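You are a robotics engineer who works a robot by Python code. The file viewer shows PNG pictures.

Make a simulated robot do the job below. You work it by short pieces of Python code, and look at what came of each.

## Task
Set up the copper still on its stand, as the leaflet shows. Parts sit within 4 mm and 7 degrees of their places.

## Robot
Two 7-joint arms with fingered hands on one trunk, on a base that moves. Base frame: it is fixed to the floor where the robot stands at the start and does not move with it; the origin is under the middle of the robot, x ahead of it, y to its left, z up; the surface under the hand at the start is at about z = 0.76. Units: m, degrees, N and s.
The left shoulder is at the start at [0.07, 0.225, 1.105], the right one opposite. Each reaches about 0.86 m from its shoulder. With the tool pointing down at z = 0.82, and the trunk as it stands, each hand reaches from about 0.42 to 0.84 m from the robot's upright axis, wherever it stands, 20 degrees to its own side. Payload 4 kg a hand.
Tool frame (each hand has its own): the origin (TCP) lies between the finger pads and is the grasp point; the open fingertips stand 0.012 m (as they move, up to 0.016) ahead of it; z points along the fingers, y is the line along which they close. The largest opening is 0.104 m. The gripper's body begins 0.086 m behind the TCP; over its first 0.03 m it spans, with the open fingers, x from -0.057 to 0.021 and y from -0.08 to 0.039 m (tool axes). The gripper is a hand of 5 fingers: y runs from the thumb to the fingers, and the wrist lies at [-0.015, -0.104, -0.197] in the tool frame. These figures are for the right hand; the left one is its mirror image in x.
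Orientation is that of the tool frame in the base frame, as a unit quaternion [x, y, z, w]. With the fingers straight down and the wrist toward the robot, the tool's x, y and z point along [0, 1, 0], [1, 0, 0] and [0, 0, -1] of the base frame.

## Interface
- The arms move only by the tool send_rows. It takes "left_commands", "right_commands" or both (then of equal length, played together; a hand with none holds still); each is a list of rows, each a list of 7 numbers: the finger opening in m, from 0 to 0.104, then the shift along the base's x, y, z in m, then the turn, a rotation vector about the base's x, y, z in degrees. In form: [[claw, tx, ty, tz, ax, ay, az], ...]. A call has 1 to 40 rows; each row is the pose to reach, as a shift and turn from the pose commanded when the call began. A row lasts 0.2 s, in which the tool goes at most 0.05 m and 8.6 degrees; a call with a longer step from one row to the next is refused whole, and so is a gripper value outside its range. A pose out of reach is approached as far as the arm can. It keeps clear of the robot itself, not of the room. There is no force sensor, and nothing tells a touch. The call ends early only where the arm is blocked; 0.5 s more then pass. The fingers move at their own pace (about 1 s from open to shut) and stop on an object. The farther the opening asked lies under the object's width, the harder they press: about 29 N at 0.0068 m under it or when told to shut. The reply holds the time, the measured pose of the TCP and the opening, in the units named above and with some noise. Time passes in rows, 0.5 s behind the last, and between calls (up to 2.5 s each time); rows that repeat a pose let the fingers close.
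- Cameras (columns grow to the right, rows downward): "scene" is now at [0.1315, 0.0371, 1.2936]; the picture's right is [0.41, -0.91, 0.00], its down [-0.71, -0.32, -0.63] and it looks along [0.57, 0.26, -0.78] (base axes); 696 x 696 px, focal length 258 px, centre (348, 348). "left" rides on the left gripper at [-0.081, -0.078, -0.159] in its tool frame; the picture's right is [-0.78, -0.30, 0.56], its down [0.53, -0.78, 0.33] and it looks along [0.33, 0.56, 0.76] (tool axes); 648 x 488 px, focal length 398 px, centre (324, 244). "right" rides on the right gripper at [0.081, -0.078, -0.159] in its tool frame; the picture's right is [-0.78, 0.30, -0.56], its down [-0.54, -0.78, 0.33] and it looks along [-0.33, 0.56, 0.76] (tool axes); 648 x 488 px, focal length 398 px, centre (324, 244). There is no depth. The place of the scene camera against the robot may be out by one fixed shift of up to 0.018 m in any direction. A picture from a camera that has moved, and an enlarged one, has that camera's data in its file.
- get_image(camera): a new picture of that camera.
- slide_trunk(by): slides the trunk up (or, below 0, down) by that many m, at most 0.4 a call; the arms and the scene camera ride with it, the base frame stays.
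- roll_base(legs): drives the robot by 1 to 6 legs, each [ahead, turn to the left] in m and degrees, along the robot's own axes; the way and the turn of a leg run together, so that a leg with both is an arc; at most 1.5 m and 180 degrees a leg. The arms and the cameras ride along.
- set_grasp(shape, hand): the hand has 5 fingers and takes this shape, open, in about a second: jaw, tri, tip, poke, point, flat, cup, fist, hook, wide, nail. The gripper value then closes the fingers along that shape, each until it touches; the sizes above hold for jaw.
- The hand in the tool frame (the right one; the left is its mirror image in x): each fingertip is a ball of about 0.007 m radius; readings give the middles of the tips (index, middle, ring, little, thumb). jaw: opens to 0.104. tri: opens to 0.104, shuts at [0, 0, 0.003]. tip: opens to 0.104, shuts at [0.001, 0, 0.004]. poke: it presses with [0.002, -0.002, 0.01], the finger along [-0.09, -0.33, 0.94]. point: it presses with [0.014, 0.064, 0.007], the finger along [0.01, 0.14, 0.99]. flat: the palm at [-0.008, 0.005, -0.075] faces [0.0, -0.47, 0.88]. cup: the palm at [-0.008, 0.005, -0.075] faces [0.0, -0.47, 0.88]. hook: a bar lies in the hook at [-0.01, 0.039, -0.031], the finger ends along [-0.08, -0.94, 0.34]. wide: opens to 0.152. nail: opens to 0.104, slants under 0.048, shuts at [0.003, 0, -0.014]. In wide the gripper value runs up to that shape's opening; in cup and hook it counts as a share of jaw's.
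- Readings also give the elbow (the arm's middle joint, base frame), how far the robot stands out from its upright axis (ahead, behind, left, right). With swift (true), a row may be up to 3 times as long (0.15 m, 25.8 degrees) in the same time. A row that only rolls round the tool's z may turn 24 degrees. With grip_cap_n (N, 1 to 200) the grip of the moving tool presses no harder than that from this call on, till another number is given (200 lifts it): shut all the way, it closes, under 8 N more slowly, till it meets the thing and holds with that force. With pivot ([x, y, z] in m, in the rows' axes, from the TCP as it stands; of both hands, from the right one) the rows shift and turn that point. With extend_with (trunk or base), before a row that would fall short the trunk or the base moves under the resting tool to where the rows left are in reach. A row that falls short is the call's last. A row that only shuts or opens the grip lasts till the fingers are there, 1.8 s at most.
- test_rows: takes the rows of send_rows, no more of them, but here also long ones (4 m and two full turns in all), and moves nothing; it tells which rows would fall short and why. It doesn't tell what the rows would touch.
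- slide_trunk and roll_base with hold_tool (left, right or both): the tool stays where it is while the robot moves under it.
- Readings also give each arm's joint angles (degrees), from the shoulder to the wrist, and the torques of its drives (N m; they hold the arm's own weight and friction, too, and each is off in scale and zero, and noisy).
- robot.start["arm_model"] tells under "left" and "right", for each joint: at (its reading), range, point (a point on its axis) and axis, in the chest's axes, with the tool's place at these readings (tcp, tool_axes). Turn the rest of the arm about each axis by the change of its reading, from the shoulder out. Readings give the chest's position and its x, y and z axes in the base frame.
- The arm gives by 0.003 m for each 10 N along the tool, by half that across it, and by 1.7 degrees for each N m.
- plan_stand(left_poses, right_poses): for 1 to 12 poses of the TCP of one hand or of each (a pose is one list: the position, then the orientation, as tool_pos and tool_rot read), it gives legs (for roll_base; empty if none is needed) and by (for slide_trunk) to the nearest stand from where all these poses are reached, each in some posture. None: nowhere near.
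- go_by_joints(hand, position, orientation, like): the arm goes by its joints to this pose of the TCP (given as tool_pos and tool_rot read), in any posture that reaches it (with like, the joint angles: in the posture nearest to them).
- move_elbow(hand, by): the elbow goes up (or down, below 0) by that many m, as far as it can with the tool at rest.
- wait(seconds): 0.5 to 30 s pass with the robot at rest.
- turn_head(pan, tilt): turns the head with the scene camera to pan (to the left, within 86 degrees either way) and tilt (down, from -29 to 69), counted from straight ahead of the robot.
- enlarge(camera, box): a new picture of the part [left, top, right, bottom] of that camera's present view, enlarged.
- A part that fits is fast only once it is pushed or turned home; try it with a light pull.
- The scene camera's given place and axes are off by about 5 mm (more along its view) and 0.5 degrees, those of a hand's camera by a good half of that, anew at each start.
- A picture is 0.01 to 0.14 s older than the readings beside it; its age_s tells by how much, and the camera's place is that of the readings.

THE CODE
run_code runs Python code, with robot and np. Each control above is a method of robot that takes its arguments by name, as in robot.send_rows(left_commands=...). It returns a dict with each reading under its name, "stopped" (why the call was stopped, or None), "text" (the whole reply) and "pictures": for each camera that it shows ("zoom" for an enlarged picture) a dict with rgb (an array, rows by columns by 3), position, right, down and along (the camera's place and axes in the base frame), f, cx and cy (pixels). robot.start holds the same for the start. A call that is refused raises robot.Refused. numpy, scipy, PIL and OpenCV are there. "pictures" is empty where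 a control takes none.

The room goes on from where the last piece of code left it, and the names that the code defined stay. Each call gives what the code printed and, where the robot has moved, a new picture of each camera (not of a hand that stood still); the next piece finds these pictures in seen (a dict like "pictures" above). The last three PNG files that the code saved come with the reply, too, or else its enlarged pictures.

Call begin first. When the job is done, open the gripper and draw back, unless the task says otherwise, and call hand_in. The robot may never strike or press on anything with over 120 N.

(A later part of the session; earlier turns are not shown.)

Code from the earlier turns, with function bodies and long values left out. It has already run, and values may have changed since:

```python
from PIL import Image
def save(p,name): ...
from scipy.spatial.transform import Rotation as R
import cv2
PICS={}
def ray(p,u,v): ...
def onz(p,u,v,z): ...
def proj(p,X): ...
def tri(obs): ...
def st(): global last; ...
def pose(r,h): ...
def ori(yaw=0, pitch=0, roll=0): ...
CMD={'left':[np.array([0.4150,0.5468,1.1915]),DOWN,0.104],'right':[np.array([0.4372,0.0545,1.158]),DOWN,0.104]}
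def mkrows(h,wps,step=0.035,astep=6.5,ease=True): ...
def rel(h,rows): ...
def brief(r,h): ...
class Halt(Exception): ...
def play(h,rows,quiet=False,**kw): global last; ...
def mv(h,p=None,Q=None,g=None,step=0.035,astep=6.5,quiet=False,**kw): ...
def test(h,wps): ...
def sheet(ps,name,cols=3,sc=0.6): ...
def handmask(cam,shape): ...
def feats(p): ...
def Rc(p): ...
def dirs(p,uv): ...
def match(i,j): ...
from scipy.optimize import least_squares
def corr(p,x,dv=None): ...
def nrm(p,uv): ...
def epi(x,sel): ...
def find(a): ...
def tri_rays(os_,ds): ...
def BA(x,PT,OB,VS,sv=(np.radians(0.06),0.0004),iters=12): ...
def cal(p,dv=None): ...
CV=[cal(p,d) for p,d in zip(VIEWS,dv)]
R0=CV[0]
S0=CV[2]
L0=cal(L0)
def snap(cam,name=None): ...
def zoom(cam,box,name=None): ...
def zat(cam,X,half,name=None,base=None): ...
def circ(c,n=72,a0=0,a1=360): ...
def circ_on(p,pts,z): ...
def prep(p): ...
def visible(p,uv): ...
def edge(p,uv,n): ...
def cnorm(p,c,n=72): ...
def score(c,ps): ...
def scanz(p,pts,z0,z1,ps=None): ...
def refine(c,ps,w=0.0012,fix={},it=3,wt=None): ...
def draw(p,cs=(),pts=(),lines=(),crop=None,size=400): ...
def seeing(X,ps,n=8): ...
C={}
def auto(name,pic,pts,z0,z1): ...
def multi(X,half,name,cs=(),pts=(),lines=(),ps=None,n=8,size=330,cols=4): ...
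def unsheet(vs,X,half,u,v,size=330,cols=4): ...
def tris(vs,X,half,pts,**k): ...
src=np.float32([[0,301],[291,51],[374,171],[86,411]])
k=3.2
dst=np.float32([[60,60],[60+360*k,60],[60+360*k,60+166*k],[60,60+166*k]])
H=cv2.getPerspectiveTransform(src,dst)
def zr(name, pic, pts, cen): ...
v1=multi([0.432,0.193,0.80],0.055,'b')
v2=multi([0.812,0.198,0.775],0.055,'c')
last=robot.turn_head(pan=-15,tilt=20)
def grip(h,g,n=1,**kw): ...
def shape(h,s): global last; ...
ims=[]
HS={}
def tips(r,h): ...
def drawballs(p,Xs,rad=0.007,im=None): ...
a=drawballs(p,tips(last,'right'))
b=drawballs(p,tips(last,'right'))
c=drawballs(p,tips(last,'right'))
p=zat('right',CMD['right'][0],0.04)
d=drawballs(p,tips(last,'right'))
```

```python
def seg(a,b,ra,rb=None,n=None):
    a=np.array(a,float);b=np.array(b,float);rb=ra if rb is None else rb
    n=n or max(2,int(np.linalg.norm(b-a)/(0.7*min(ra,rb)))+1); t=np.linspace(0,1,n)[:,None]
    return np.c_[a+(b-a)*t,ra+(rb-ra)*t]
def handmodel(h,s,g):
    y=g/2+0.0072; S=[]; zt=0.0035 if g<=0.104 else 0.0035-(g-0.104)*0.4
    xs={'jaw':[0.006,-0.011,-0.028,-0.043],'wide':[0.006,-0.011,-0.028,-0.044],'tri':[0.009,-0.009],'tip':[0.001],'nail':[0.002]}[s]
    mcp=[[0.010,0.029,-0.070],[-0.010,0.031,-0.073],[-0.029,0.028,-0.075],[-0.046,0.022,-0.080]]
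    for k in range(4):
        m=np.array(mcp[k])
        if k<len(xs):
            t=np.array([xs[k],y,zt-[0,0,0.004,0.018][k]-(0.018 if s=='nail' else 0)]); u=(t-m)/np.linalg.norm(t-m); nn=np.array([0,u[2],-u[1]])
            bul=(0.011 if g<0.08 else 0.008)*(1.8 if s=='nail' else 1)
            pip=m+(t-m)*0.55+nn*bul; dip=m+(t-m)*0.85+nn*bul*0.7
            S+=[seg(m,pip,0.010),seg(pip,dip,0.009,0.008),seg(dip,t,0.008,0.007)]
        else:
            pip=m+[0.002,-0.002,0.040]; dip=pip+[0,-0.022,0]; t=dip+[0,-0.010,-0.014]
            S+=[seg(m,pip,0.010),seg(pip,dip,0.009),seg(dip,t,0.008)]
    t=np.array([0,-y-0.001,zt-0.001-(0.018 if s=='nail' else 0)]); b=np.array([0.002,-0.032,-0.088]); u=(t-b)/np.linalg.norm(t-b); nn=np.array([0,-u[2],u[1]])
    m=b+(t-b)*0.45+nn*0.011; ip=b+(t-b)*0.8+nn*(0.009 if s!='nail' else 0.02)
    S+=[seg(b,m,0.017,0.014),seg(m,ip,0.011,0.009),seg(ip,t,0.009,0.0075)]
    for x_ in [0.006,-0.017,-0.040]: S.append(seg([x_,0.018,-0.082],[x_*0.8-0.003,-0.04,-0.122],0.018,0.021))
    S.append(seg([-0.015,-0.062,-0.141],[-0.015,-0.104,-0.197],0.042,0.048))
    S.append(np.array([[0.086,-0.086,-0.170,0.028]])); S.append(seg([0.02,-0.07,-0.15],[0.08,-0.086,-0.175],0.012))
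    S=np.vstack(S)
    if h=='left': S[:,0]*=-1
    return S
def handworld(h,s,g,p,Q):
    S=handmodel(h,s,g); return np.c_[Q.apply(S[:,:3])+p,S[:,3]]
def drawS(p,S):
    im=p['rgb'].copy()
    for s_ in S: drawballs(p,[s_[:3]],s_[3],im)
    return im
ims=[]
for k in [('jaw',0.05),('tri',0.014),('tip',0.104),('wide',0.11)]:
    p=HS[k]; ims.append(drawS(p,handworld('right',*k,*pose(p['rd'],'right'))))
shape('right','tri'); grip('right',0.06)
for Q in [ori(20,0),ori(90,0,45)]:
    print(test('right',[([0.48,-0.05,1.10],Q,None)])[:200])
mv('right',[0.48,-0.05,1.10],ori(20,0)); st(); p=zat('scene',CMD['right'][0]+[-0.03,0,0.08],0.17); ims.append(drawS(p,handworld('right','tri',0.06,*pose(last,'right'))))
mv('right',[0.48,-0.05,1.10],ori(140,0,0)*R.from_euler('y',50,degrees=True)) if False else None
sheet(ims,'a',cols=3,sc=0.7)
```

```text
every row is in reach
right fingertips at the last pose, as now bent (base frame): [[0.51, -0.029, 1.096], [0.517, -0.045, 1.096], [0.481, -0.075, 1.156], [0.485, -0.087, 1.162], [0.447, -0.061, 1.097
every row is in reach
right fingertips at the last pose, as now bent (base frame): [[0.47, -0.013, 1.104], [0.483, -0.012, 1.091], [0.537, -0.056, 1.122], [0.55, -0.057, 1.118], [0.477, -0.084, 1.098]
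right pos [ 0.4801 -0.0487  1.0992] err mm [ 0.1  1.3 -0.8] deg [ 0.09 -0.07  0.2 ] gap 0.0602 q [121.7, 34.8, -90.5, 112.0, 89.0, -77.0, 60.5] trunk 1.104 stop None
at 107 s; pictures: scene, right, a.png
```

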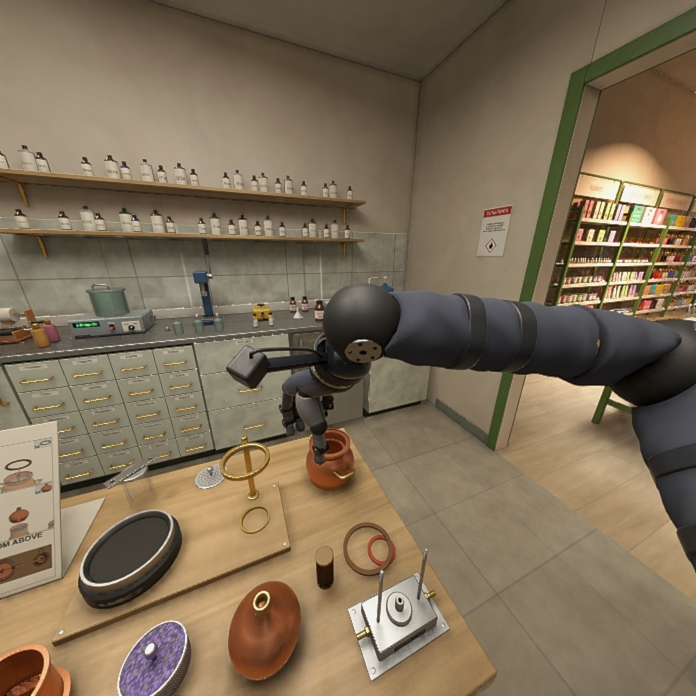

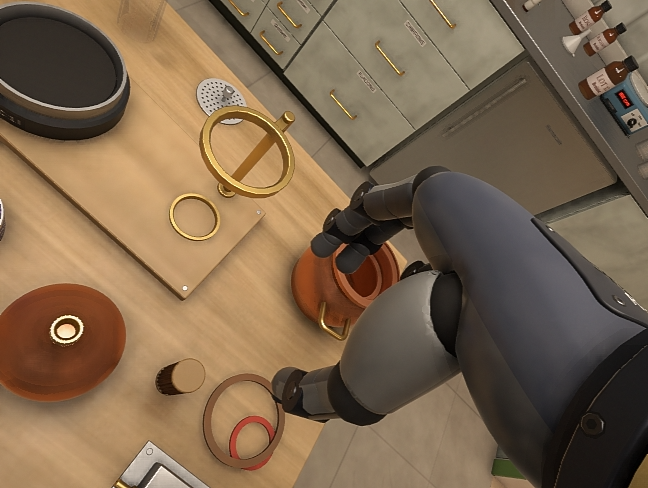

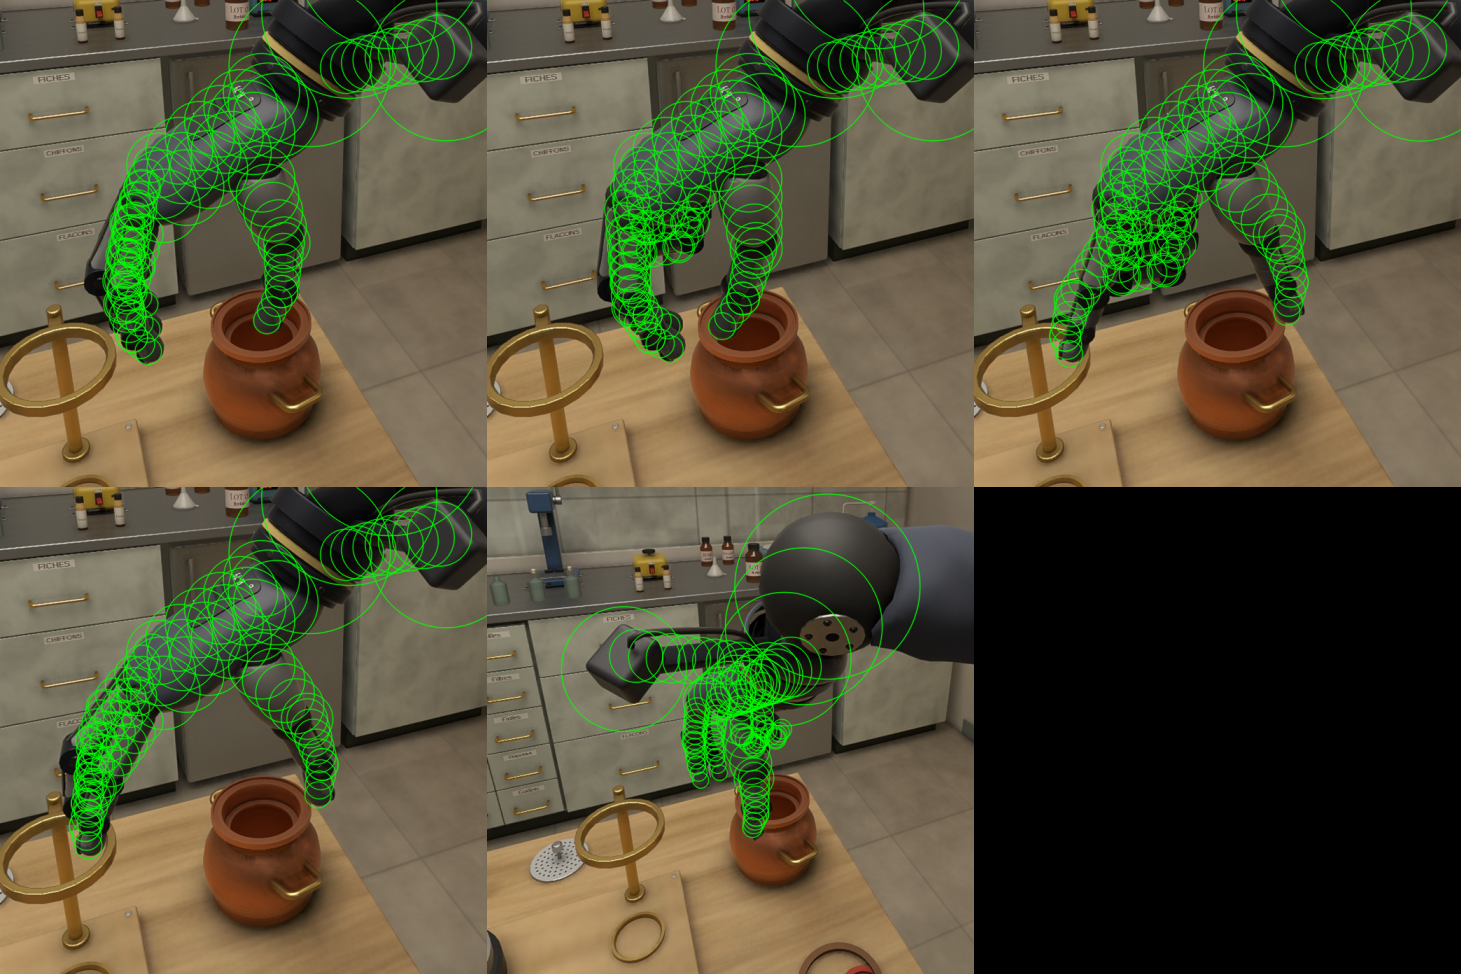

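```python
RV=[p for p in CV if p['cam']=='right']; LV=[p for p in CV if p['cam']=='left']; SV=[p for p in CV if p['cam']=='scene']
RL=snap('right')
SA=SV[7]; print(len(SV),SA['rd']['head pan, tilt'],SA['f'])
rr=RV[8]
print('rod1',tri([(SA,520,419+2),(rr,110,265)]),'rod2',tri([(SA,563,433),(rr,154,358)]))
print('brown',tri([(PICS['s_rings'],167,168),(rr,163,227),(RL,188,376)]))
print('post',tri([(rr,313,78),(RL,290,117),(R0,283,148),(SA,414,265)]),tri([(PICS['s_ring'],362,371),(rr,252,155),(RL,226,189)]))
print('leaf TR',tri([(SA,284,203),(LV[0],385,48),(L0,233,42)]),'TL',tri([(SA,146,187),(LV[-1],169,179)]),'BR',tri([(SA,281,313),(LV[0],510,215),(L0,411,235)]),'BL',tri([(LV[-1],310,298)]+[(S0,183,288)]))
print('jar',tri([(SA,324,262),(LV[0],485,80),(L0,381,80),(R0,93,16)]))
print('white',tri([(SA,210,394),(LV[9],1145*1-648*1,(662-488)*2)]) )
print('nuts',onz(SA,233,336,0.772),onz(SA,141,313,0.772))
print('tray',[onz(SA,u,v,0.781) for u,v in [(184,354),(213,362),(174,403),(143,386)]])
print('fixture',[onz(SA,u,v,0.765) for u,v in [(456,429),(534,446),(538,489),(455,473)]])
print('holder',[onz(PICS['s_holder'],u,v,0.793) for u,v in [(53,428),(607,603),(669,402)]])
print('board',[onz(PICS['s_ring'],u,v,0.775) for u,v in [(498,380),(467,675)]],onz(PICS['s_col'],283,347,0.775))
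sheet([LV[9]],'a',cols=1,sc=1)
```

```text
15 [20.1, 50.1] 257.9
rod1 (array([ 0.3838, -0.1473,  0.9323]), [0.0004262372908434836, 0.00042623729084360906]) rod2 (array([ 0.4011, -0.2198,  0.9102]), [0.0010221236623240211, 0.00102212366232419])
brown (array([ 0.4842, -0.069 ,  0.8311]), [0.0003587662076142827, 0.00041682395680212237, 0.0005398019234664109])
post (array([0.7018, 0.0769, 0.9591]), [0.0008644991862176015, 0.0016628743897735949, 0.001021107256993189, 0.0017932780356439584]) (array([0.7004, 0.0762, 0.7825]), [0.0010266077378138152, 0.0006643697074197064, 0.0009387315407882428])
leaf TR (array([0.7615, 0.4428, 1.0262]), [0.0027414540532220257, 0.0014038296256520613, 0.001405662904619107]) TL (array([0.7101, 0.8553, 1.0277]), [0.0003996006156418096, 0.00039960061564218313]) BR (array([0.6149, 0.4253, 0.7688]), [0.00035644702447781775, 0.0006652282805382275, 0.0009005669153816668]) BL (array([0.5662, 0.8532, 0.739 ]), [0.015585551443359576, 0.015585551443359632])
jar (array([0.7729, 0.3497, 0.8639]), [0.0029867793235484746, 0.0009347525486813193, 0.0021274087204204966, 0.002395271921878849])
white (array([0.2943, 0.3908, 0.8338]), [0.0015769813961066749, 0.0015769813961067913])
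nuts [0.484  0.5003 0.772 ] [0.4668 0.8133 0.772 ]
tray [array([0.3824, 0.5709, 0.781 ]), array([0.3871, 0.4851, 0.781 ]), array([0.2644, 0.491 , 0.781 ]), array([0.274 , 0.5906, 0.781 ])]
fixture [array([ 0.428 , -0.1034,  0.765 ]), array([ 0.4464, -0.2569,  0.765 ]), array([ 0.3623, -0.2566,  0.765 ]), array([ 0.3374, -0.1096,  0.765 ])]
holder [array([0.253 , 0.3258, 0.793 ]), array([0.279 , 0.1273, 0.793 ]), array([0.35  , 0.1377, 0.793 ])]
board [array([0.7315, 0.0158, 0.775 ]), array([ 0.5545, -0.0076,  0.775 ])] [0.5081 0.3652 0.775 ]
at 107 s; pictures: a.png
```

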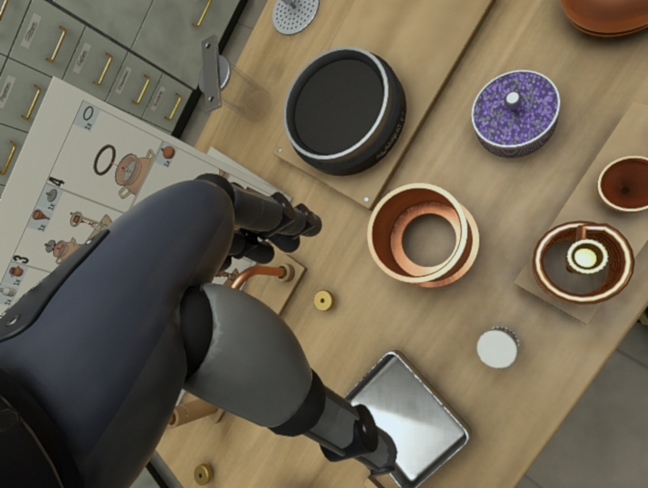

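```python
ZT=0.761; ZB=0.775; YAW=7.35
def cyl(x,y,z0,z1,r,ri=-1): return ('cyl',x,y,z0,z1,r,ri)
def cap(a,b,r): return ('cap',np.array(a,float),np.array(b,float),r)
def box(c,hs,Q): return ('box',np.array(c,float),np.array(hs,float),Q)
Rz=lambda a:R.from_euler('z',a,degrees=True)
def sdf(o,X):
    if o[0]=='cyl':
        _,x_,y_,z0,z1,r,ri=o; rho=np.hypot(X[:,0]-x_,X[:,1]-y_); a=np.maximum(rho-r,ri-rho); b=np.maximum(X[:,2]-z1,z0-X[:,2])
        return np.hypot(np.maximum(a,0),np.maximum(b,0))+np.minimum(np.maximum(a,b),0)
    if o[0]=='cap':
        _,a,b,r=o; t=np.clip((X-a)@(b-a)/((b-a)@(b-a)),0,1); return np.linalg.norm(X-a-t[:,None]*(b-a),axis=1)-r
    _,c,hs,Q=o; q=abs(Q.inv().apply(X-c))-hs; return np.linalg.norm(np.maximum(q,0),axis=1)+np.minimum(q.max(1),0)
HX=np.array([0.6056,0.2904]); RX=np.array([0.6345,0.0674])
def potm(x,y,z,a):
    u=Rz(a).apply([1,0,0]);v=Rz(a).apply([0,1,0]);c=np.array([x,y,z+0.072]); o=[cyl(x,y,z,z+0.075,0.071),cyl(x,y,z+0.075,z+0.088,0.06,0.04),cyl(x,y,z+0.085,z+0.105,0.048,0.044),cyl(x,y,z+0.105,z+0.112,0.056,0.044)]
    for s_ in(1,-1): o+=[cap(c+s_*u*0.093+v*0.018,c+s_*u*0.093-v*0.018,0.004)]+[cap(c+s_*u*0.06+t*v*0.022,c+s_*u*0.09+t*v*0.022,0.004) for t in(1,-1)]
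    return o
lb=np.array([0.588,0.637,0.765]); lt=np.array([0.736,0.655,1.028]); lu=(lt-lb)/np.linalg.norm(lt-lb); lv=Rz(YAW).apply([0,1,0]); lv=lv-lu*(lv@lu); lv/=np.linalg.norm(lv)
OBS=dict(table=[box([0.57,0.28,ZT-0.02],[0.345,0.565,0.02],Rz(YAW))],
 board=[box([0.62,0.19,0.768],[0.091,0.189,0.007],Rz(YAW))],
 heater=[cyl(*HX,ZB,0.808,0.08),cyl(*HX,ZB,0.818,0.066),cyl(*HX,ZB,0.829,0.07,0.066)],
 sring=[cyl(*RX,ZB,0.782,0.033,0.029)], uring=[cyl(*RX,0.945,0.956,0.0497,0.0418),cap([0.68,0.0735,0.95],[0.701,0.0765,0.95],0.007)],
 post=[cap([0.701,0.0765,0.77],[0.701,0.0765,0.958],0.007),cyl(0.701,0.0765,ZB,0.783,0.014)],
 leaflet=[box((lb+lt)/2,[np.linalg.norm(lt-lb)/2,0.215,0.003],R.from_matrix(np.c_[lu,lv,np.cross(lu,lv)]))],
 jar=[cyl(0.773,0.35,ZT,0.86,0.025),cyl(0.773,0.35,0.855,0.87,0.055)], white=[cyl(0.2943,0.3908,ZT,0.835,0.019)], brown=[cyl(0.4842,-0.069,ZT,0.832,0.018)],
 fixture=[box([0.393,-0.183,0.78],[0.046,0.082,0.03],Rz(YAW)),cap([0.384,-0.147,0.78],[0.384,-0.147,0.935],0.005),cap([0.395,-0.222,0.78],[0.395,-0.222,0.935],0.008)],
 tray=[box([0.327,0.535,0.771],[0.067,0.052,0.011],Rz(-3))], holder=[box([0.301,0.232,0.777],[0.036,0.101,0.016],Rz(YAW))],
 nuts=[cyl(0.484,0.5,ZT,0.773,0.013),cyl(0.467,0.813,ZT,0.773,0.013)], rack=[box([0.25,0.655,0.768],[0.06,0.035,0.008],Rz(YAW))],
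 pot=potm(0.7371,-0.1308,ZT,21), onion=[cyl(0.4299,0.0364,ZT,0.815,0.057),cyl(0.4299,0.0364,0.815,0.828,0.042),cyl(0.4299,0.0364,0.828,0.838,0.022),cyl(0.4299,0.0364,ZT,0.8605,0.012)],
 basket=[cyl(0.4325,0.1927,ZT,0.80,0.041),cyl(0.4325,0.1927,ZT,0.826,0.007)], col=[cyl(0.4199,0.3525,ZT,0.846,0.05,0.045),cyl(0.4199,0.3525,ZT,0.781,0.053)],
 coil=[cyl(0.2933,0.2907,0.793,0.875,0.034),cyl(0.2933,0.2907,0.87,0.9065,0.0117)], funnel=[cyl(0.3037,0.2094,0.793,0.823,0.024)], thermo=[cyl(0.311,0.1517,0.793,0.87,0.0045)],
 cup=[cyl(0.3211,0.7262,ZT,0.8516,0.041),cyl(0.3211,0.7262,0.805,0.811,0.047)], bottle=[cyl(0.4606,0.5995,ZT,0.812,0.0256),cyl(0.4606,0.5995,ZT,0.8361,0.0136)],
 sieve=[cyl(0.8118,0.1977,ZT,0.765,0.0413),cyl(0.8118,0.1977,ZT,0.794,0.007)],
 pipe=[cap([0.5185,0.7285,0.84],[0.5185,0.7285,0.875],0.006),cap([0.5185,0.7285,0.88],[0.5474,0.5041,0.845],0.006),cap([0.5474,0.5041,0.78],[0.5474,0.5041,0.845],0.006),cyl(0.5264,0.6674,0.86,0.905,0.009)],
 prack=[cyl(0.5185,0.7285,ZT,0.846,0.013),cyl(0.5474,0.5041,ZT,0.786,0.013),box([0.533,0.616,0.765],[0.02,0.135,0.005],Rz(YAW))])
def clear(S,skip=()):
    o=[]
    for n,L in OBS.items():
        if n in skip: continue
        o.append((round(1000*min(float((sdf(q,S[:,:3])-S[:,3]).min()) for q in L)),n))
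    return sorted(o)
def wire(p):
    cs=[];ls=[]
    for L in OBS.values():
        for o in L:
            if o[0]=='cyl': ls+=[circ([o[1],o[2],o[4],o[5]],40,0,359.9)]
            elif o[0]=='cap': ls.append([o[1],o[2]])
            else:
                V=[o[3].apply(o[2]*[a,b,1])+o[1] for a,b in[(1,1),(1,-1),(-1,-1),(-1,1),(1,1)]]; ls.append(V)
    return draw(p,lines=ls)
last=robot.turn_head(pan=22,tilt=50); mv('right',[0.42,-0.25,1.10],ori(45,0)); st()
p=zoom('scene',[30,150,330,450]); q=zoom('scene',[290,220,590,520]); INIT=[p,q]
sheet([wire(p),wire(q)],'a',cols=2,sc=1)
```

```text
right pos [ 0.4197 -0.2493  1.0984] err mm [-0.3  0.7 -1.6] deg [0.09 0.21 0.08] gap 0.0602 q [115.3, 74.0, -80.5, 118.8, 110.7, -78.6, 5.4] trunk 1.1049 stop None
at 111 s; pictures: scene, right, a.png
```

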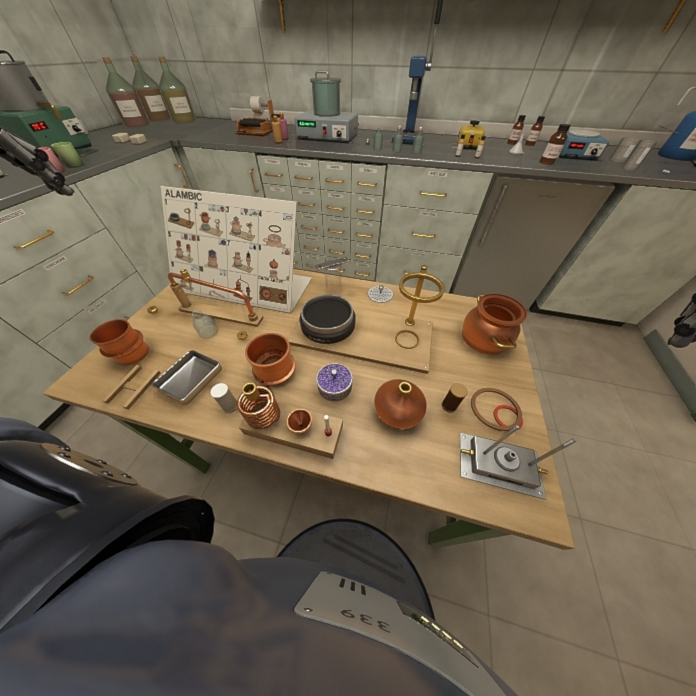

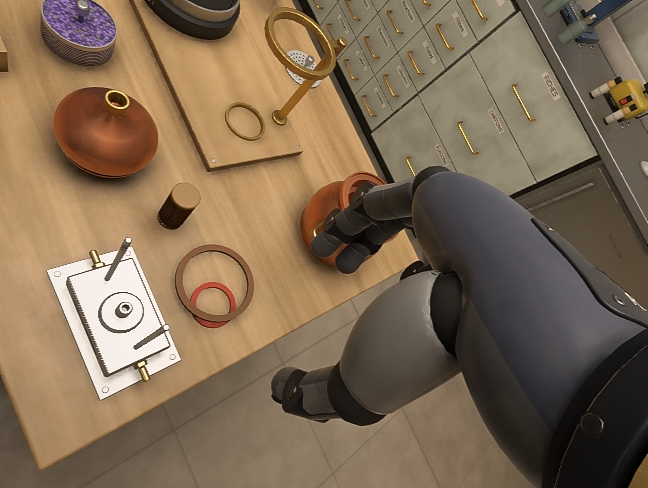

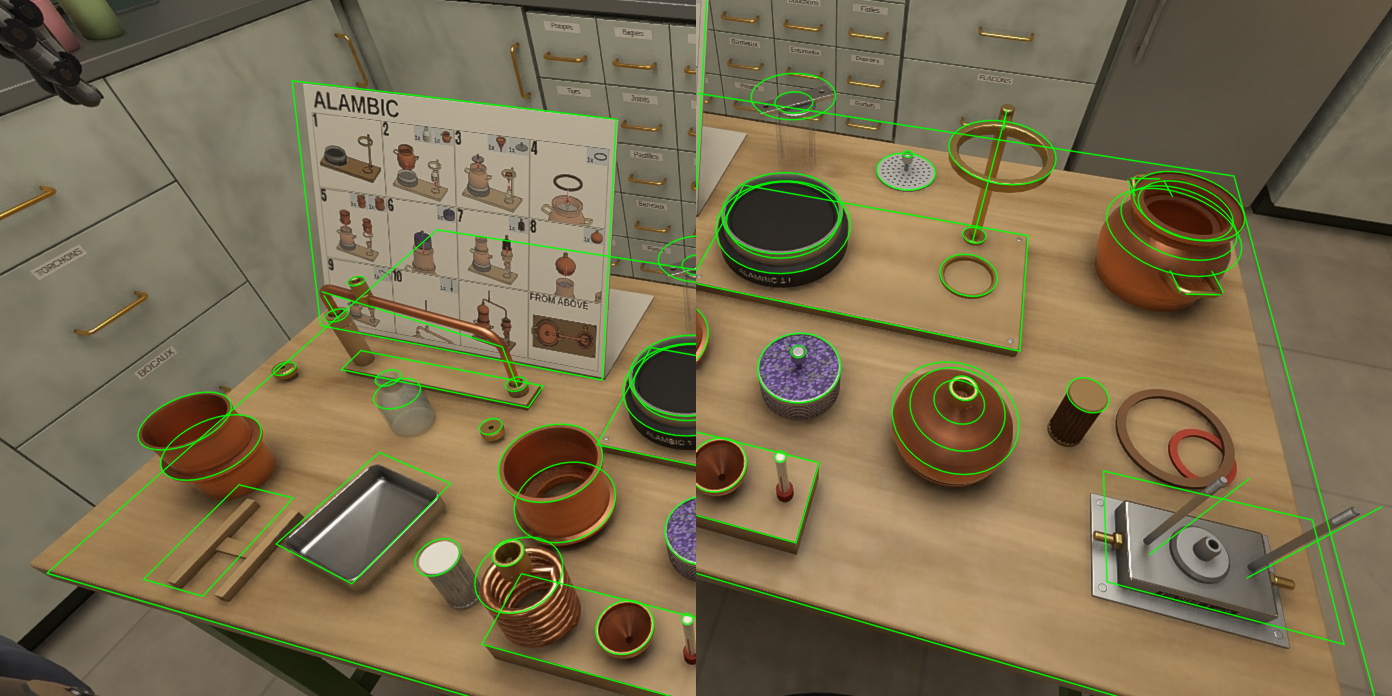

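```python
OBS['fixture']=[box([0.393,-0.183,0.775],[0.046,0.082,0.025],Rz(YAW)),cap([0.389,-0.141,0.78],[0.389,-0.141,0.915],0.007),cap([0.401,-0.22,0.78],[0.401,-0.22,0.915],0.007)]
OBS['rack']=[box([0.24,0.645,0.768],[0.06,0.045,0.008],Rz(YAW))]
_hm=handmodel
def handmodel(h,s,g):
    S=_hm(h,s,g)
    if s in('jaw','tri','wide'):
        S=np.vstack([S,[(-0.011 if h=='right' else 0.011),max(g/2+0.0072,0.03)*0.55+0.03,-0.033,0.010]])
    return S
def side(h,az,tilt):
    a=np.radians(az);t=np.radians(tilt); z=np.array([np.cos(a)*np.sin(t),np.sin(a)*np.sin(t),-np.cos(t)]); x_=np.array([np.cos(a)*np.cos(t),np.sin(a)*np.cos(t),np.sin(t)])*(1 if h=='right' else -1)
    return R.from_matrix(np.c_[x_,np.cross(z,x_),z])
AM=robot.start['arm_model']
def fk(h,q):
    m=AM[h]; Rm=np.eye(3);t=np.zeros(3); pts=[];axs=[]
    for k in range(7):
        a=np.array(m['axis'][k]);a=a/np.linalg.norm(a);pt=np.array(m['point'][k]); pts.append(Rm@pt+t);axs.append(Rm@a)
        Rk=R.from_rotvec(a*np.radians(q[k]-m['at'][k])).as_matrix(); t=Rm@(pt-Rk@pt)+t; Rm=Rm@Rk
    return Rm@np.array(m['tcp'])+t,Rm@np.array(m['tool_axes']).T,np.array(pts),np.array(axs)
def ik(h,p,Q,q0=None,chest=None,it=60):
    chest=np.array(last['chest position']) if chest is None else np.array(chest); rg=np.array(AM[h]['range']); q=np.array(last[h+'_joint angles'] if q0 is None else q0,float); Qm=Q.as_matrix()
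    for _ in range(it):
        t,Rm,pts,axs=fk(h,q); e=np.r_[np.array(p)-chest-t,0.2*R.from_matrix(Qm@Rm.T).as_rotvec()]
        Jm=np.r_[np.cross(axs,t-pts).T,0.2*axs.T]; Ji=Jm.T@np.linalg.inv(Jm@Jm.T+1e-4*np.eye(6))
        u=(q-rg.mean(1))/(np.ptp(rg,axis=1)/2); dq=Ji@e+(np.eye(7)-Ji@Jm)@(-0.15*u**5)
        dq=np.degrees(dq); dq*=min(1,15/abs(dq).max()); q=np.clip(q+dq,rg[:,0],rg[:,1])
    return q,np.linalg.norm(e),pts[3]+chest,np.min(np.minimum(q-rg[:,0],rg[:,1]-q))
for h,azs in(('left',[-80,-60,-40,-20,0]),('right',[20,40,60,80])):
    for az in azs:
        for tl in(45,55,65):
            Q=side(h,az,tl); p=np.r_[RX,ZB+0.034]
            c=clear(np.vstack([handworld(h,'tri',0.075,p,Q),handworld(h,'tri',0.052,p+[0,0,0.015],Q)])); q,e,el,mg=ik(h,p,Q)
            print(h,az,tl,c[:3],'ik',round(e,4),round(mg),np.round(el,2))
zat('scene',[0.4606,0.5995,0.80],0.05,'a'); zat('left',[0.4606,0.5995,0.80],0.05,'b')
```

```text
left -80 45 [(2, 'post'), (15, 'sring'), (18, 'board')] ik 0.0 51 [0.25 0.37 0.87]
left -80 55 [(3, 'post'), (11, 'board'), (14, 'sring')] ik 0.0 50 [0.23 0.37 0.86]
left -80 65 [(1, 'board'), (4, 'post'), (11, 'heater')] ik 0.0 48 [0.22 0.36 0.84]
left -60 45 [(10, 'post'), (15, 'sring'), (18, 'board')] ik 0.0 43 [0.24 0.33 0.84]
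left -60 55 [(11, 'board'), (11, 'post'), (14, 'sring')] ik 0.0 40 [0.2  0.31 0.82]
left -60 65 [(1, 'board'), (8, 'basket'), (11, 'post')] ik 0.0 37 [0.18 0.3  0.8 ]
left -40 45 [(15, 'sring'), (18, 'board'), (23, 'post')] ik 0.0 32 [0.23 0.27 0.82]
left -40 55 [(11, 'board'), (14, 'sring'), (21, 'onion')] ik 0.0 30 [0.19 0.25 0.8 ]
left -40 65 [(1, 'board'), (6, 'onion'), (11, 'sring')] ik 0.0 26 [0.16 0.24 0.79]
left -20 45 [(15, 'sring'), (18, 'board'), (26, 'onion')] ik 0.0 20 [0.23 0.2  0.82]
left -20 55 [(-3, 'onion'), (11, 'board'), (14, 'sring')] ik 0.0 20 [0.2 0.2 0.8]
left -20 65 [(-30, 'onion'), (1, 'board'), (11, 'sring')] ik 0.0 19 [0.17 0.19 0.79]
left 0 45 [(15, 'sring'), (18, 'board'), (30, 'uring')] ik 0.0001 9 [0.25 0.14 0.84]
left 0 55 [(11, 'board'), (14, 'sring'), (24, 'onion')] ik 0.0001 11 [0.23 0.14 0.83]
left 0 65 [(1, 'board'), (2, 'onion'), (5, 'brown')] ik 0.0001 12 [0.21 0.15 0.82]
right 20 45 [(15, 'sring'), (18, 'board'), (30, 'uring')] ik 0.0001 10 [ 0.29 -0.14  0.87]
right 20 55 [(11, 'board'), (14, 'sring'), (21, 'onion')] ik 0.0001 10 [ 0.25 -0.13  0.85]
right 20 65 [(-2, 'onion'), (1, 'board'), (11, 'sring')] ik 0.0001 10 [ 0.23 -0.13  0.83]
right 40 45 [(15, 'sring'), (18, 'board'), (25, 'onion')] ik 0.0 22 [ 0.29 -0.2   0.86]
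right 40 55 [(-2, 'onion'), (11, 'board'), (14, 'sring')] ik 0.0 21 [ 0.25 -0.2   0.83]
right 40 65 [(-30, 'onion'), (1, 'board'), (11, 'sring')] ik 0.0 19 [ 0.22 -0.19  0.81]
right 60 45 [(15, 'sring'), (18, 'board'), (19, 'post')] ik 0.0 34 [ 0.31 -0.27  0.88]
right 60 55 [(11, 'board'), (14, 'sring'), (20, 'post')] ik 0.0 32 [ 0.27 -0.26  0.84]
right 60 65 [(-4, 'brown'), (1, 'board'), (11, 'sring')] ik 0.0 29 [ 0.23 -0.25  0.82]
right 80 45 [(8, 'post'), (15, 'sring'), (18, 'board')] ik 0.0 42 [ 0.33 -0.32  0.92]
right 80 55 [(9, 'post'), (11, 'board'), (14, 'sring')] ik 0.0 43 [ 0.31 -0.32  0.89]
right 80 65 [(-3, 'brown'), (1, 'board'), (9, 'post')] ik 0.0 42 [ 0.28 -0.32  0.87]
at 111 s; pictures: a.png, b.png
```

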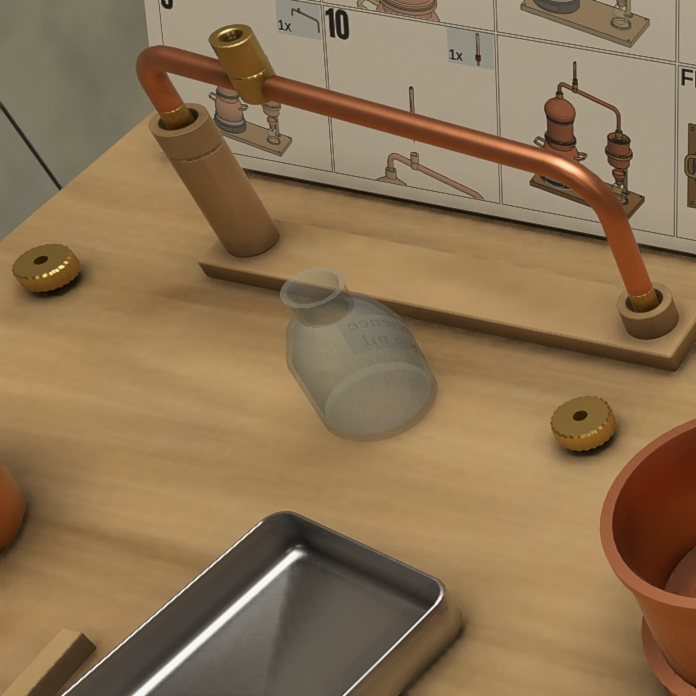

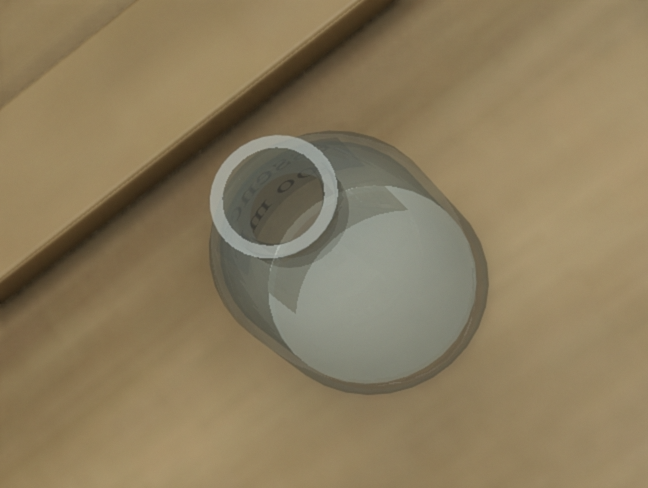

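```python
def oncyl(p,u,v,c,r,far=True):
    o,d=ray(p,u,v); a=d[:2]@d[:2]; b=2*d[:2]@(o[:2]-c[:2]); cc=(o[:2]-c[:2])@(o[:2]-c[:2])-r*r; D=max(b*b-4*a*cc,0); t=(-b+(1 if far else -1)*np.sqrt(D))/(2*a); X=o+t*d
    return round(float(np.degrees(np.arctan2(X[1]-c[1],X[0]-c[0]))),1),round(float(X[2]),4)
c=C['bot_m']
print([oncyl(PICS['b'],u,v,c,0.0253) for u,v in[(407,209),(297,312)]],[oncyl(PICS['a'],u,v,c,0.0253) for u,v in[(355,353),(340,320)]])
def armS(h,r=None,q=None):
    r=r or last; ch=np.array(r['chest position']); t,Rm,pts,axs=fk(h,r[h+'_joint angles'] if q is None else q); pts=pts+ch
    return np.vstack([seg(pts[1],pts[3],0.06),seg(pts[3],pts[5],0.062,0.046)])
SH={'left':'jaw','right':'tri'}
def shape(h,s):
    global last
    last=robot.set_grasp(shape=s,hand=h); CMD[h][2]=0.152 if s=='wide' else 0.104; SH[h]=s; return last
def now(h,skip=()):
    print(h,'hand',clear(handworld(h,SH[h],max(last[h+'_finger_gap'],0),*pose(last,h)),skip)[:4],'arm',clear(armS(h))[:2],'elbow',last[h+'_elbow'])
def trunk(by,hold=None):
    global last
    z0=last['chest position'][2]
    last=robot.slide_trunk(by=by,**({'hold_tool':hold} if hold else {})); st()
    for h in CMD:
        if hold not in(h,'both'): CMD[h][0]=CMD[h][0]+[0,0,last['chest position'][2]-z0]
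        brief(last,h)
trunk(0.12)
now('left');now('right')
```

```text
[(-34.4, 0.7423), (57.8, 0.7383)] [(57.7, 0.7753), (53.9, 0.796)]
left pos [0.3289 0.6213 1.2682] err mm [-1.1  1.3  0.8] deg [ 0.    0.32 -0.  ] gap 0.1036 q [3.8, 83.4, 58.4, 84.1, 81.2, -114.3, -12.6] trunk 1.2223 stop None
right pos [ 0.4204 -0.2509  1.2198] err mm [ 0.4 -0.9  2.4] deg [-0.11  0.04 -0.03] gap 0.0602 q [119.1, 73.8, -84.5, 118.2, 111.5, -78.1, 5.0] trunk 1.2223 stop None
left hand [(377, 'pipe'), (411, 'leaflet'), (412, 'cup'), (426, 'bottle')] arm [(315, 'coil'), (366, 'white')] elbow [0.0813, 0.5536, 1.2019]
right hand [(290, 'fixture'), (387, 'uring'), (401, 'brown'), (415, 'pot')] arm [(383, 'fixture'), (449, 'table')] elbow [0.1663, -0.5356, 1.2796]
at 114 s; pictures: scene, right, left
```

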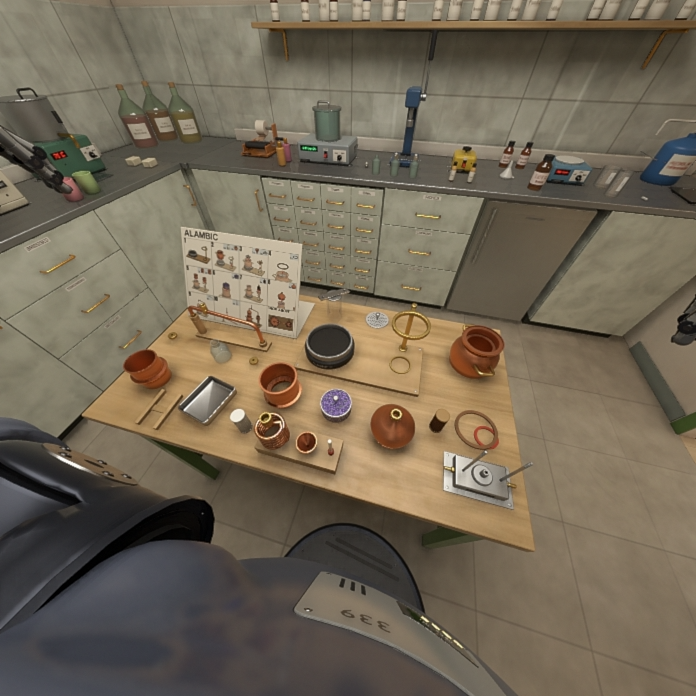

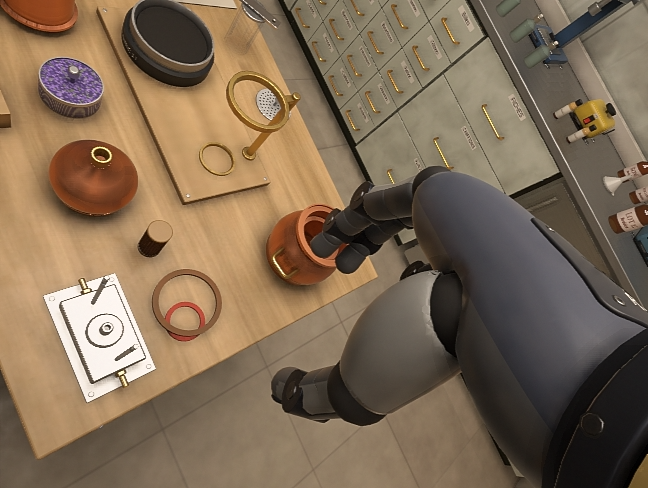

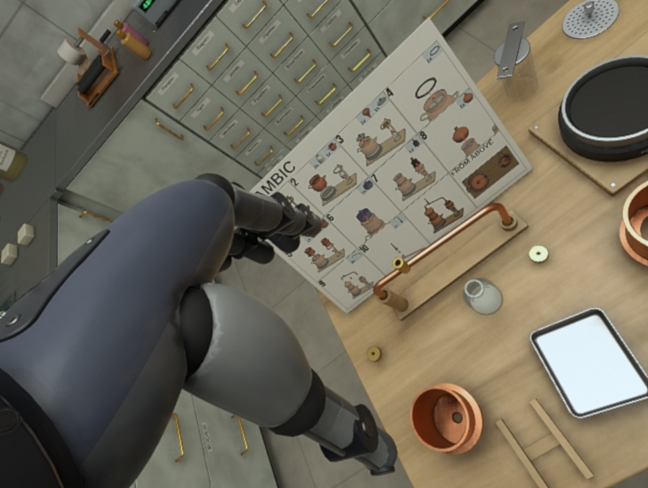

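```python
CMD['left'][0]=np.array([0.33,0.62,1.27]); CMD['right'][0]=np.array([0.42,-0.25,1.22])
def iktrack(h,p,Q,q,chest):
    rg=np.array(AM[h]['range']); q=np.array(q,float); Qm=Q.as_matrix()
    for _ in range(6):
        t,Rm,pts,axs=fk(h,q); e=np.r_[np.array(p)-chest-t,0.2*R.from_matrix(Qm@Rm.T).as_rotvec()]
        Jm=np.r_[np.cross(axs,t-pts).T,0.2*axs.T]; Ji=Jm.T@np.linalg.inv(Jm@Jm.T+1e-4*np.eye(6))
        u=(q-rg.mean(1))/(np.ptp(rg,axis=1)/2); dq=Ji@e+(np.eye(7)-Ji@Jm)@(-0.03*u**15)
        q=np.clip(q+np.degrees(dq),rg[:,0],rg[:,1])
    return q,np.linalg.norm(e)
HELD={'left':None,'right':None}
def chk(h,wps,skip=(),held=None,s=None,verbose=True,tst=True):
    """clearances along each leg; held = spheres in the tool frame"""
    sv=list(CMD[h]); q=np.array(last[h+'_joint angles']); ch=np.array(last['chest position']); worst=999; held=HELD[h] if held is None else held
    for w in wps:
        rows=mkrows(h,[w],0.02,6,ease=False); b={};ba={};bh={}; emax=0
        for p,Q,g in rows:
            for d,n in clear(handworld(h,s or SH[h],g,p,Q),skip): b[n]=min(b.get(n,999),d)
            q,e=iktrack(h,p,Q,q,ch); emax=max(e,emax)
            for d,n in clear(armS(h,q=q),skip): ba[n]=min(ba.get(n,999),d)
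            if held is not None:
                for d,n in clear(np.c_[Q.apply(held[:,:3])+p,held[:,3]],skip): bh[n]=min(bh.get(n,999),d)
        CMD[h]=list(rows[-1]); f=lambda b,k:sorted((d,n) for n,d in b.items())[:k]
        if verbose: print(np.round(CMD[h][0],3),'hand',f(b,3),'arm',f(ba,1),'held',f(bh,2),'ik',round(emax,4),np.round(q).astype(int))
    CMD[h]=sv
    if tst:
        try: print(test(h,wps).split('\n'+h+' fingertips')[0])
        except robot.Refused as e: print('test refused',e)
def fine(h,p=None,Q=None,tol=0.0004,n=3):
    """close the loop on the measured pose"""
    global last
    p=np.array(CMD[h][0] if p is None else p,float); Q=Q or CMD[h][1]
    for i in range(n):
        st(); pm,Qm=pose(last,h); d=p-pm; rv=(Q*Qm.inv()).as_rotvec(degrees=True)
        if np.linalg.norm(d)<tol and np.linalg.norm(rv)<0.25: break
        if np.linalg.norm(d)>0.012: raise Halt('far')
        last=robot.send_rows(**{h+'_commands':[[float(CMD[h][2]),*map(float,d),*map(float,rv)]]*2})
    CMD[h][0]=p;CMD[h][1]=Q; brief(last,h)
B0=np.array([0.4606,0.5995]); B1=np.array([0.595,0.165])
shape('left','tri'); grip('left',0.05)
chk('left',[([0.44,0.60,1.0],ori(60),None),([*B0,0.90],None,None),([*B0,0.831],None,None),([*B0,1.0],None,0.025),([0.50,0.38,1.0],ori(-20),None),([*B1,1.0],ori(-100),None),([*B1,0.845],None,None)],skip=['bottle'])
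```

```text
[0.44 0.6  1.  ] hand [(107, 'pipe'), (177, 'prack'), (179, 'cup')] arm [(288, 'coil')] held [] ik 0.0 [ -8  71  20 105  40 -90  63]
[0.461 0.6   0.9  ] hand [(37, 'pipe'), (100, 'prack'), (118, 'tray')] arm [(225, 'pipe')] held [] ik 0.0 [ -2  65   3  97  32 -79  67]
[0.461 0.6   0.831] hand [(25, 'pipe'), (57, 'prack'), (59, 'tray')] arm [(170, 'col')] held [] ik 0.0 [ -1  59  -2  91  25 -71  68]
[0.461 0.6   1.   ] hand [(28, 'pipe'), (74, 'prack'), (74, 'tray')] arm [(186, 'col')] held [] ik 0.0 [  2  73   9 101  41 -89  64]
[0.5  0.38 1.  ] hand [(112, 'pipe'), (145, 'col'), (167, 'heater')] arm [(254, 'coil')] held [] ik 0.0 [ 18  69  -8 111  72 -70   4]
[0.595 0.165 1.   ] hand [(46, 'uring'), (105, 'post'), (146, 'col')] arm [(142, 'coil')] held [] ik 0.0 [ 64  26 -40  65  87 -99 -69]
[0.595 0.165 0.845] hand [(2, 'uring'), (29, 'heater'), (60, 'board')] arm [(90, 'coil')] held [] ik 0.0 [ 53  23 -44  54  83 -87 -84]
every row is in reach
at 117 s; pictures: scene, left
```

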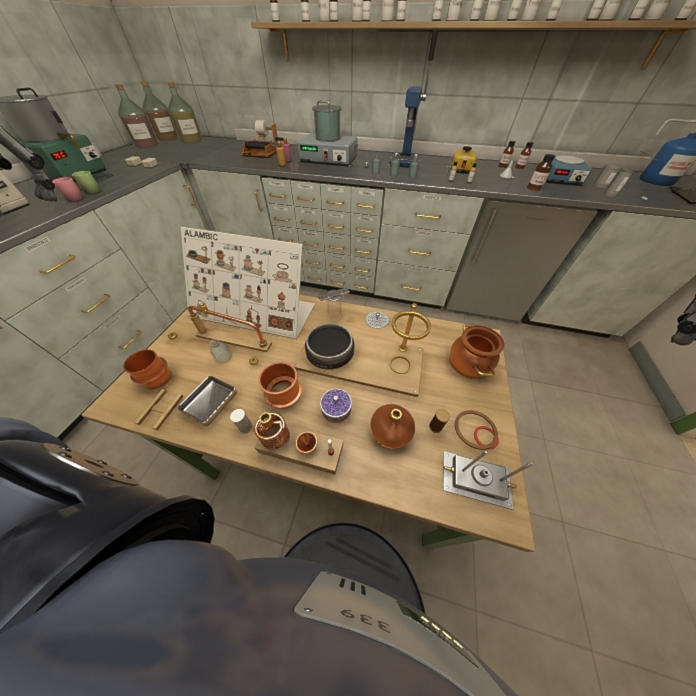

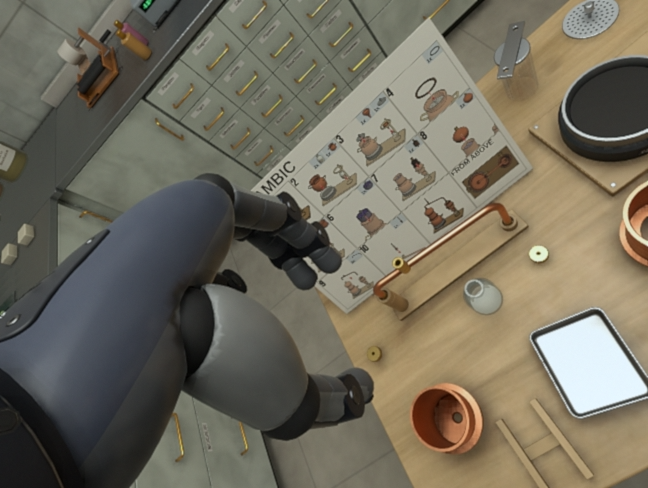

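```python
B1=np.array([0.44,0.605])
chk('left',[([0.44,0.60,1.0],ori(55),None),([*B0,0.90],None,None),([*B0,0.831],None,None),([*B1,0.86],None,0.025),([*B1,0.86],ori(-70),None),([*B1,0.831],None,None),(None,None,0.05),([*B1,0.92],None,None),([0.40,0.59,0.92],side('left',20,45),0.075),([*B1,0.795],None,None),([*B1,0.95],None,0.05),([0.52,0.16,0.96],side('left',-40,45),None),([0.565,0.125,0.83],None,None),([*RX,0.825],None,None),([*RX,0.81],None,None)],skip=['bottle'])
```

```text
[0.44 0.6  1.  ] hand [(107, 'pipe'), (177, 'prack'), (181, 'cup')] arm [(284, 'coil')] held [] ik 0.0 [ -9  68  23 105  40 -88  56]
[0.461 0.6   0.9  ] hand [(37, 'pipe'), (99, 'prack'), (117, 'tray')] arm [(225, 'pipe')] held [] ik 0.0 [ -4  63   8  97  32 -76  60]
[0.461 0.6   0.831] hand [(23, 'pipe'), (56, 'prack'), (58, 'tray')] arm [(174, 'col')] held [] ik 0.0 [ -4  57   2  91  26 -69  61]
[0.44  0.605 0.86 ] hand [(36, 'pipe'), (65, 'tray'), (74, 'table')] arm [(188, 'white')] held [] ik 0.0 [-12  61  10  97  30 -71  61]
[0.44  0.605 0.86 ] hand [(39, 'pipe'), (73, 'tray'), (87, 'cup')] arm [(140, 'pipe')] held [] ik 0.0 [  36   61  -17   38   94  -95 -107]
[0.44  0.605 0.831] hand [(31, 'pipe'), (55, 'tray'), (60, 'table')] arm [(117, 'pipe')] held [] ik 0.0 [  38   58  -19   32   92  -94 -112]
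[0.44  0.605 0.831] hand [(31, 'pipe'), (58, 'tray'), (60, 'table')] arm [(117, 'pipe')] held [] ik 0.0 [  38   58  -19   32   92  -94 -112]
[0.44  0.605 0.92 ] hand [(38, 'pipe'), (72, 'tray'), (77, 'table')] arm [(131, 'pipe')] held [] ik 0.0 [  36   66  -16   46   97  -99 -100]
[0.4  0.59 0.92] hand [(72, 'pipe'), (86, 'cup'), (110, 'tray')] arm [(152, 'coil')] held [] ik 0.0195 [  36   94  -74  120   15  -77 -172]
[0.44  0.605 0.795] hand [(1, 'tray'), (18, 'table'), (50, 'cup')] arm [(60, 'white')] held [] ik 0.0163 [  36   76  -84   95    7  -70 -171]
[0.44  0.605 0.95 ] hand [(21, 'tray'), (38, 'table'), (54, 'cup')] arm [(76, 'white')] held [] ik 0.0554 [  55   92  -84  115   20  -77 -172]
[0.52 0.16 0.96] hand [(85, 'uring'), (94, 'pipe'), (96, 'col')] arm [(132, 'coil')] held [] ik 0.0689 [ 109   35 -143  131   16  -75 -170]
[0.565 0.125 0.83 ] hand [(37, 'heater'), (39, 'board'), (45, 'basket')] arm [(66, 'thermo')] held [] ik 0.0 [  88   23 -142  106    9  -71 -164]
[0.634 0.067 0.825] hand [(26, 'post'), (27, 'sring'), (29, 'uring')] arm [(56, 'onion')] held [] ik 0.0 [  87   11 -139   88   19  -62 -168]
[0.634 0.067 0.81 ] hand [(12, 'sring'), (19, 'board'), (26, 'post')] arm [(42, 'onion')] held [] ik 0.0 [  85   10 -140   86   18  -61 -167]
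test refused the rows must be a list of 1 to 40 entries
at 117 s; pictures: none, as the robot has not moved
```

```python
def test(h,wps):
    rows=mkrows(h,wps,0.25,45,ease=False)
    r=robot.test_rows(**{h+'_commands':rel(h,rows)}); return r['text']
p=PICS['a']
im=draw(p,[[*B0,0.762,0.0256],[*B0,0.805,0.0256],[*B0,0.822,0.0125],[*B0,0.8361,0.0136]],crop=(np.r_[B0,0.8],0.06),size=700); Image.fromarray(im).save('c.png')
for B in([0.46,0.60],[0.455,0.62],[0.445,0.63]):
  for az in(-30,-15,0,15):
    Q=side('left',az,45);q,e,el,mg=ik('left',[*B,0.797],Q)
    print(B,az,clear(handworld('left','tri',0.075,np.r_[B,0.797],Q),['bottle'])[:3],round(e,4),np.round(q),el)
```

```text
[0.46, 0.6] -30 [(20, 'table'), (28, 'prack'), (30, 'tray')] 0.0 [  1.  18.  51.  82.  47. -52.  13.] [0.0863 0.3404 0.9131]
[0.46, 0.6] -15 [(20, 'table'), (23, 'tray'), (36, 'prack')] 0.0 [  0.  11.  49.  89.  27. -45.  35.] [0.0849 0.3042 0.9018]
[0.46, 0.6] 0 [(10, 'tray'), (20, 'table'), (43, 'nuts')] 0.0 [  2.   6.  46.  94.   1. -44.  61.] [0.0944 0.2739 0.8964]
[0.46, 0.6] 15 [(5, 'tray'), (20, 'table'), (42, 'nuts')] 0.0 [  5.   2.  42.  94. -23. -47.  86.] [0.1137 0.252  0.8958]
[0.455, 0.62] -30 [(19, 'cup'), (20, 'table'), (26, 'tray')] 0.0 [  2.  20.  53.  78.  49. -53.  10.] [0.093  0.3514 0.9179]
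[0.455, 0.62] -15 [(20, 'table'), (24, 'cup'), (34, 'tray')] 0.0 [  2.  13.  52.  86.  29. -46.  31.] [0.0928 0.3133 0.9047]
[0.455, 0.62] 0 [(20, 'table'), (25, 'tray'), (38, 'cup')] 0.0 [  3.   7.  49.  91.   5. -43.  56.] [0.1034 0.2809 0.8983]
[0.455, 0.62] 15 [(14, 'tray'), (20, 'table'), (48, 'prack')] 0.0 [  7.   3.  46.  92. -21. -46.  80.] [0.1241 0.256  0.8978]
[0.445, 0.63] -30 [(5, 'cup'), (20, 'table'), (21, 'tray')] 0.0 [  2.  20.  55.  77.  50. -54.   8.] [0.0924 0.355  0.9193]
[0.445, 0.63] -15 [(12, 'cup'), (20, 'table'), (27, 'tray')] 0.0 [  2.  13.  54.  86.  31. -47.  28.] [0.0928 0.3158 0.9054]
[0.445, 0.63] 0 [(20, 'table'), (25, 'cup'), (32, 'tray')] 0.0 [  4.   7.  51.  91.   7. -43.  52.] [0.1034 0.2826 0.8986]
[0.445, 0.63] 15 [(19, 'tray'), (20, 'table'), (38, 'cup')] 0.0 [  7.   3.  49.  92. -18. -45.  77.] [0.1244 0.2566 0.8979]
at 117 s; pictures: c.png
```

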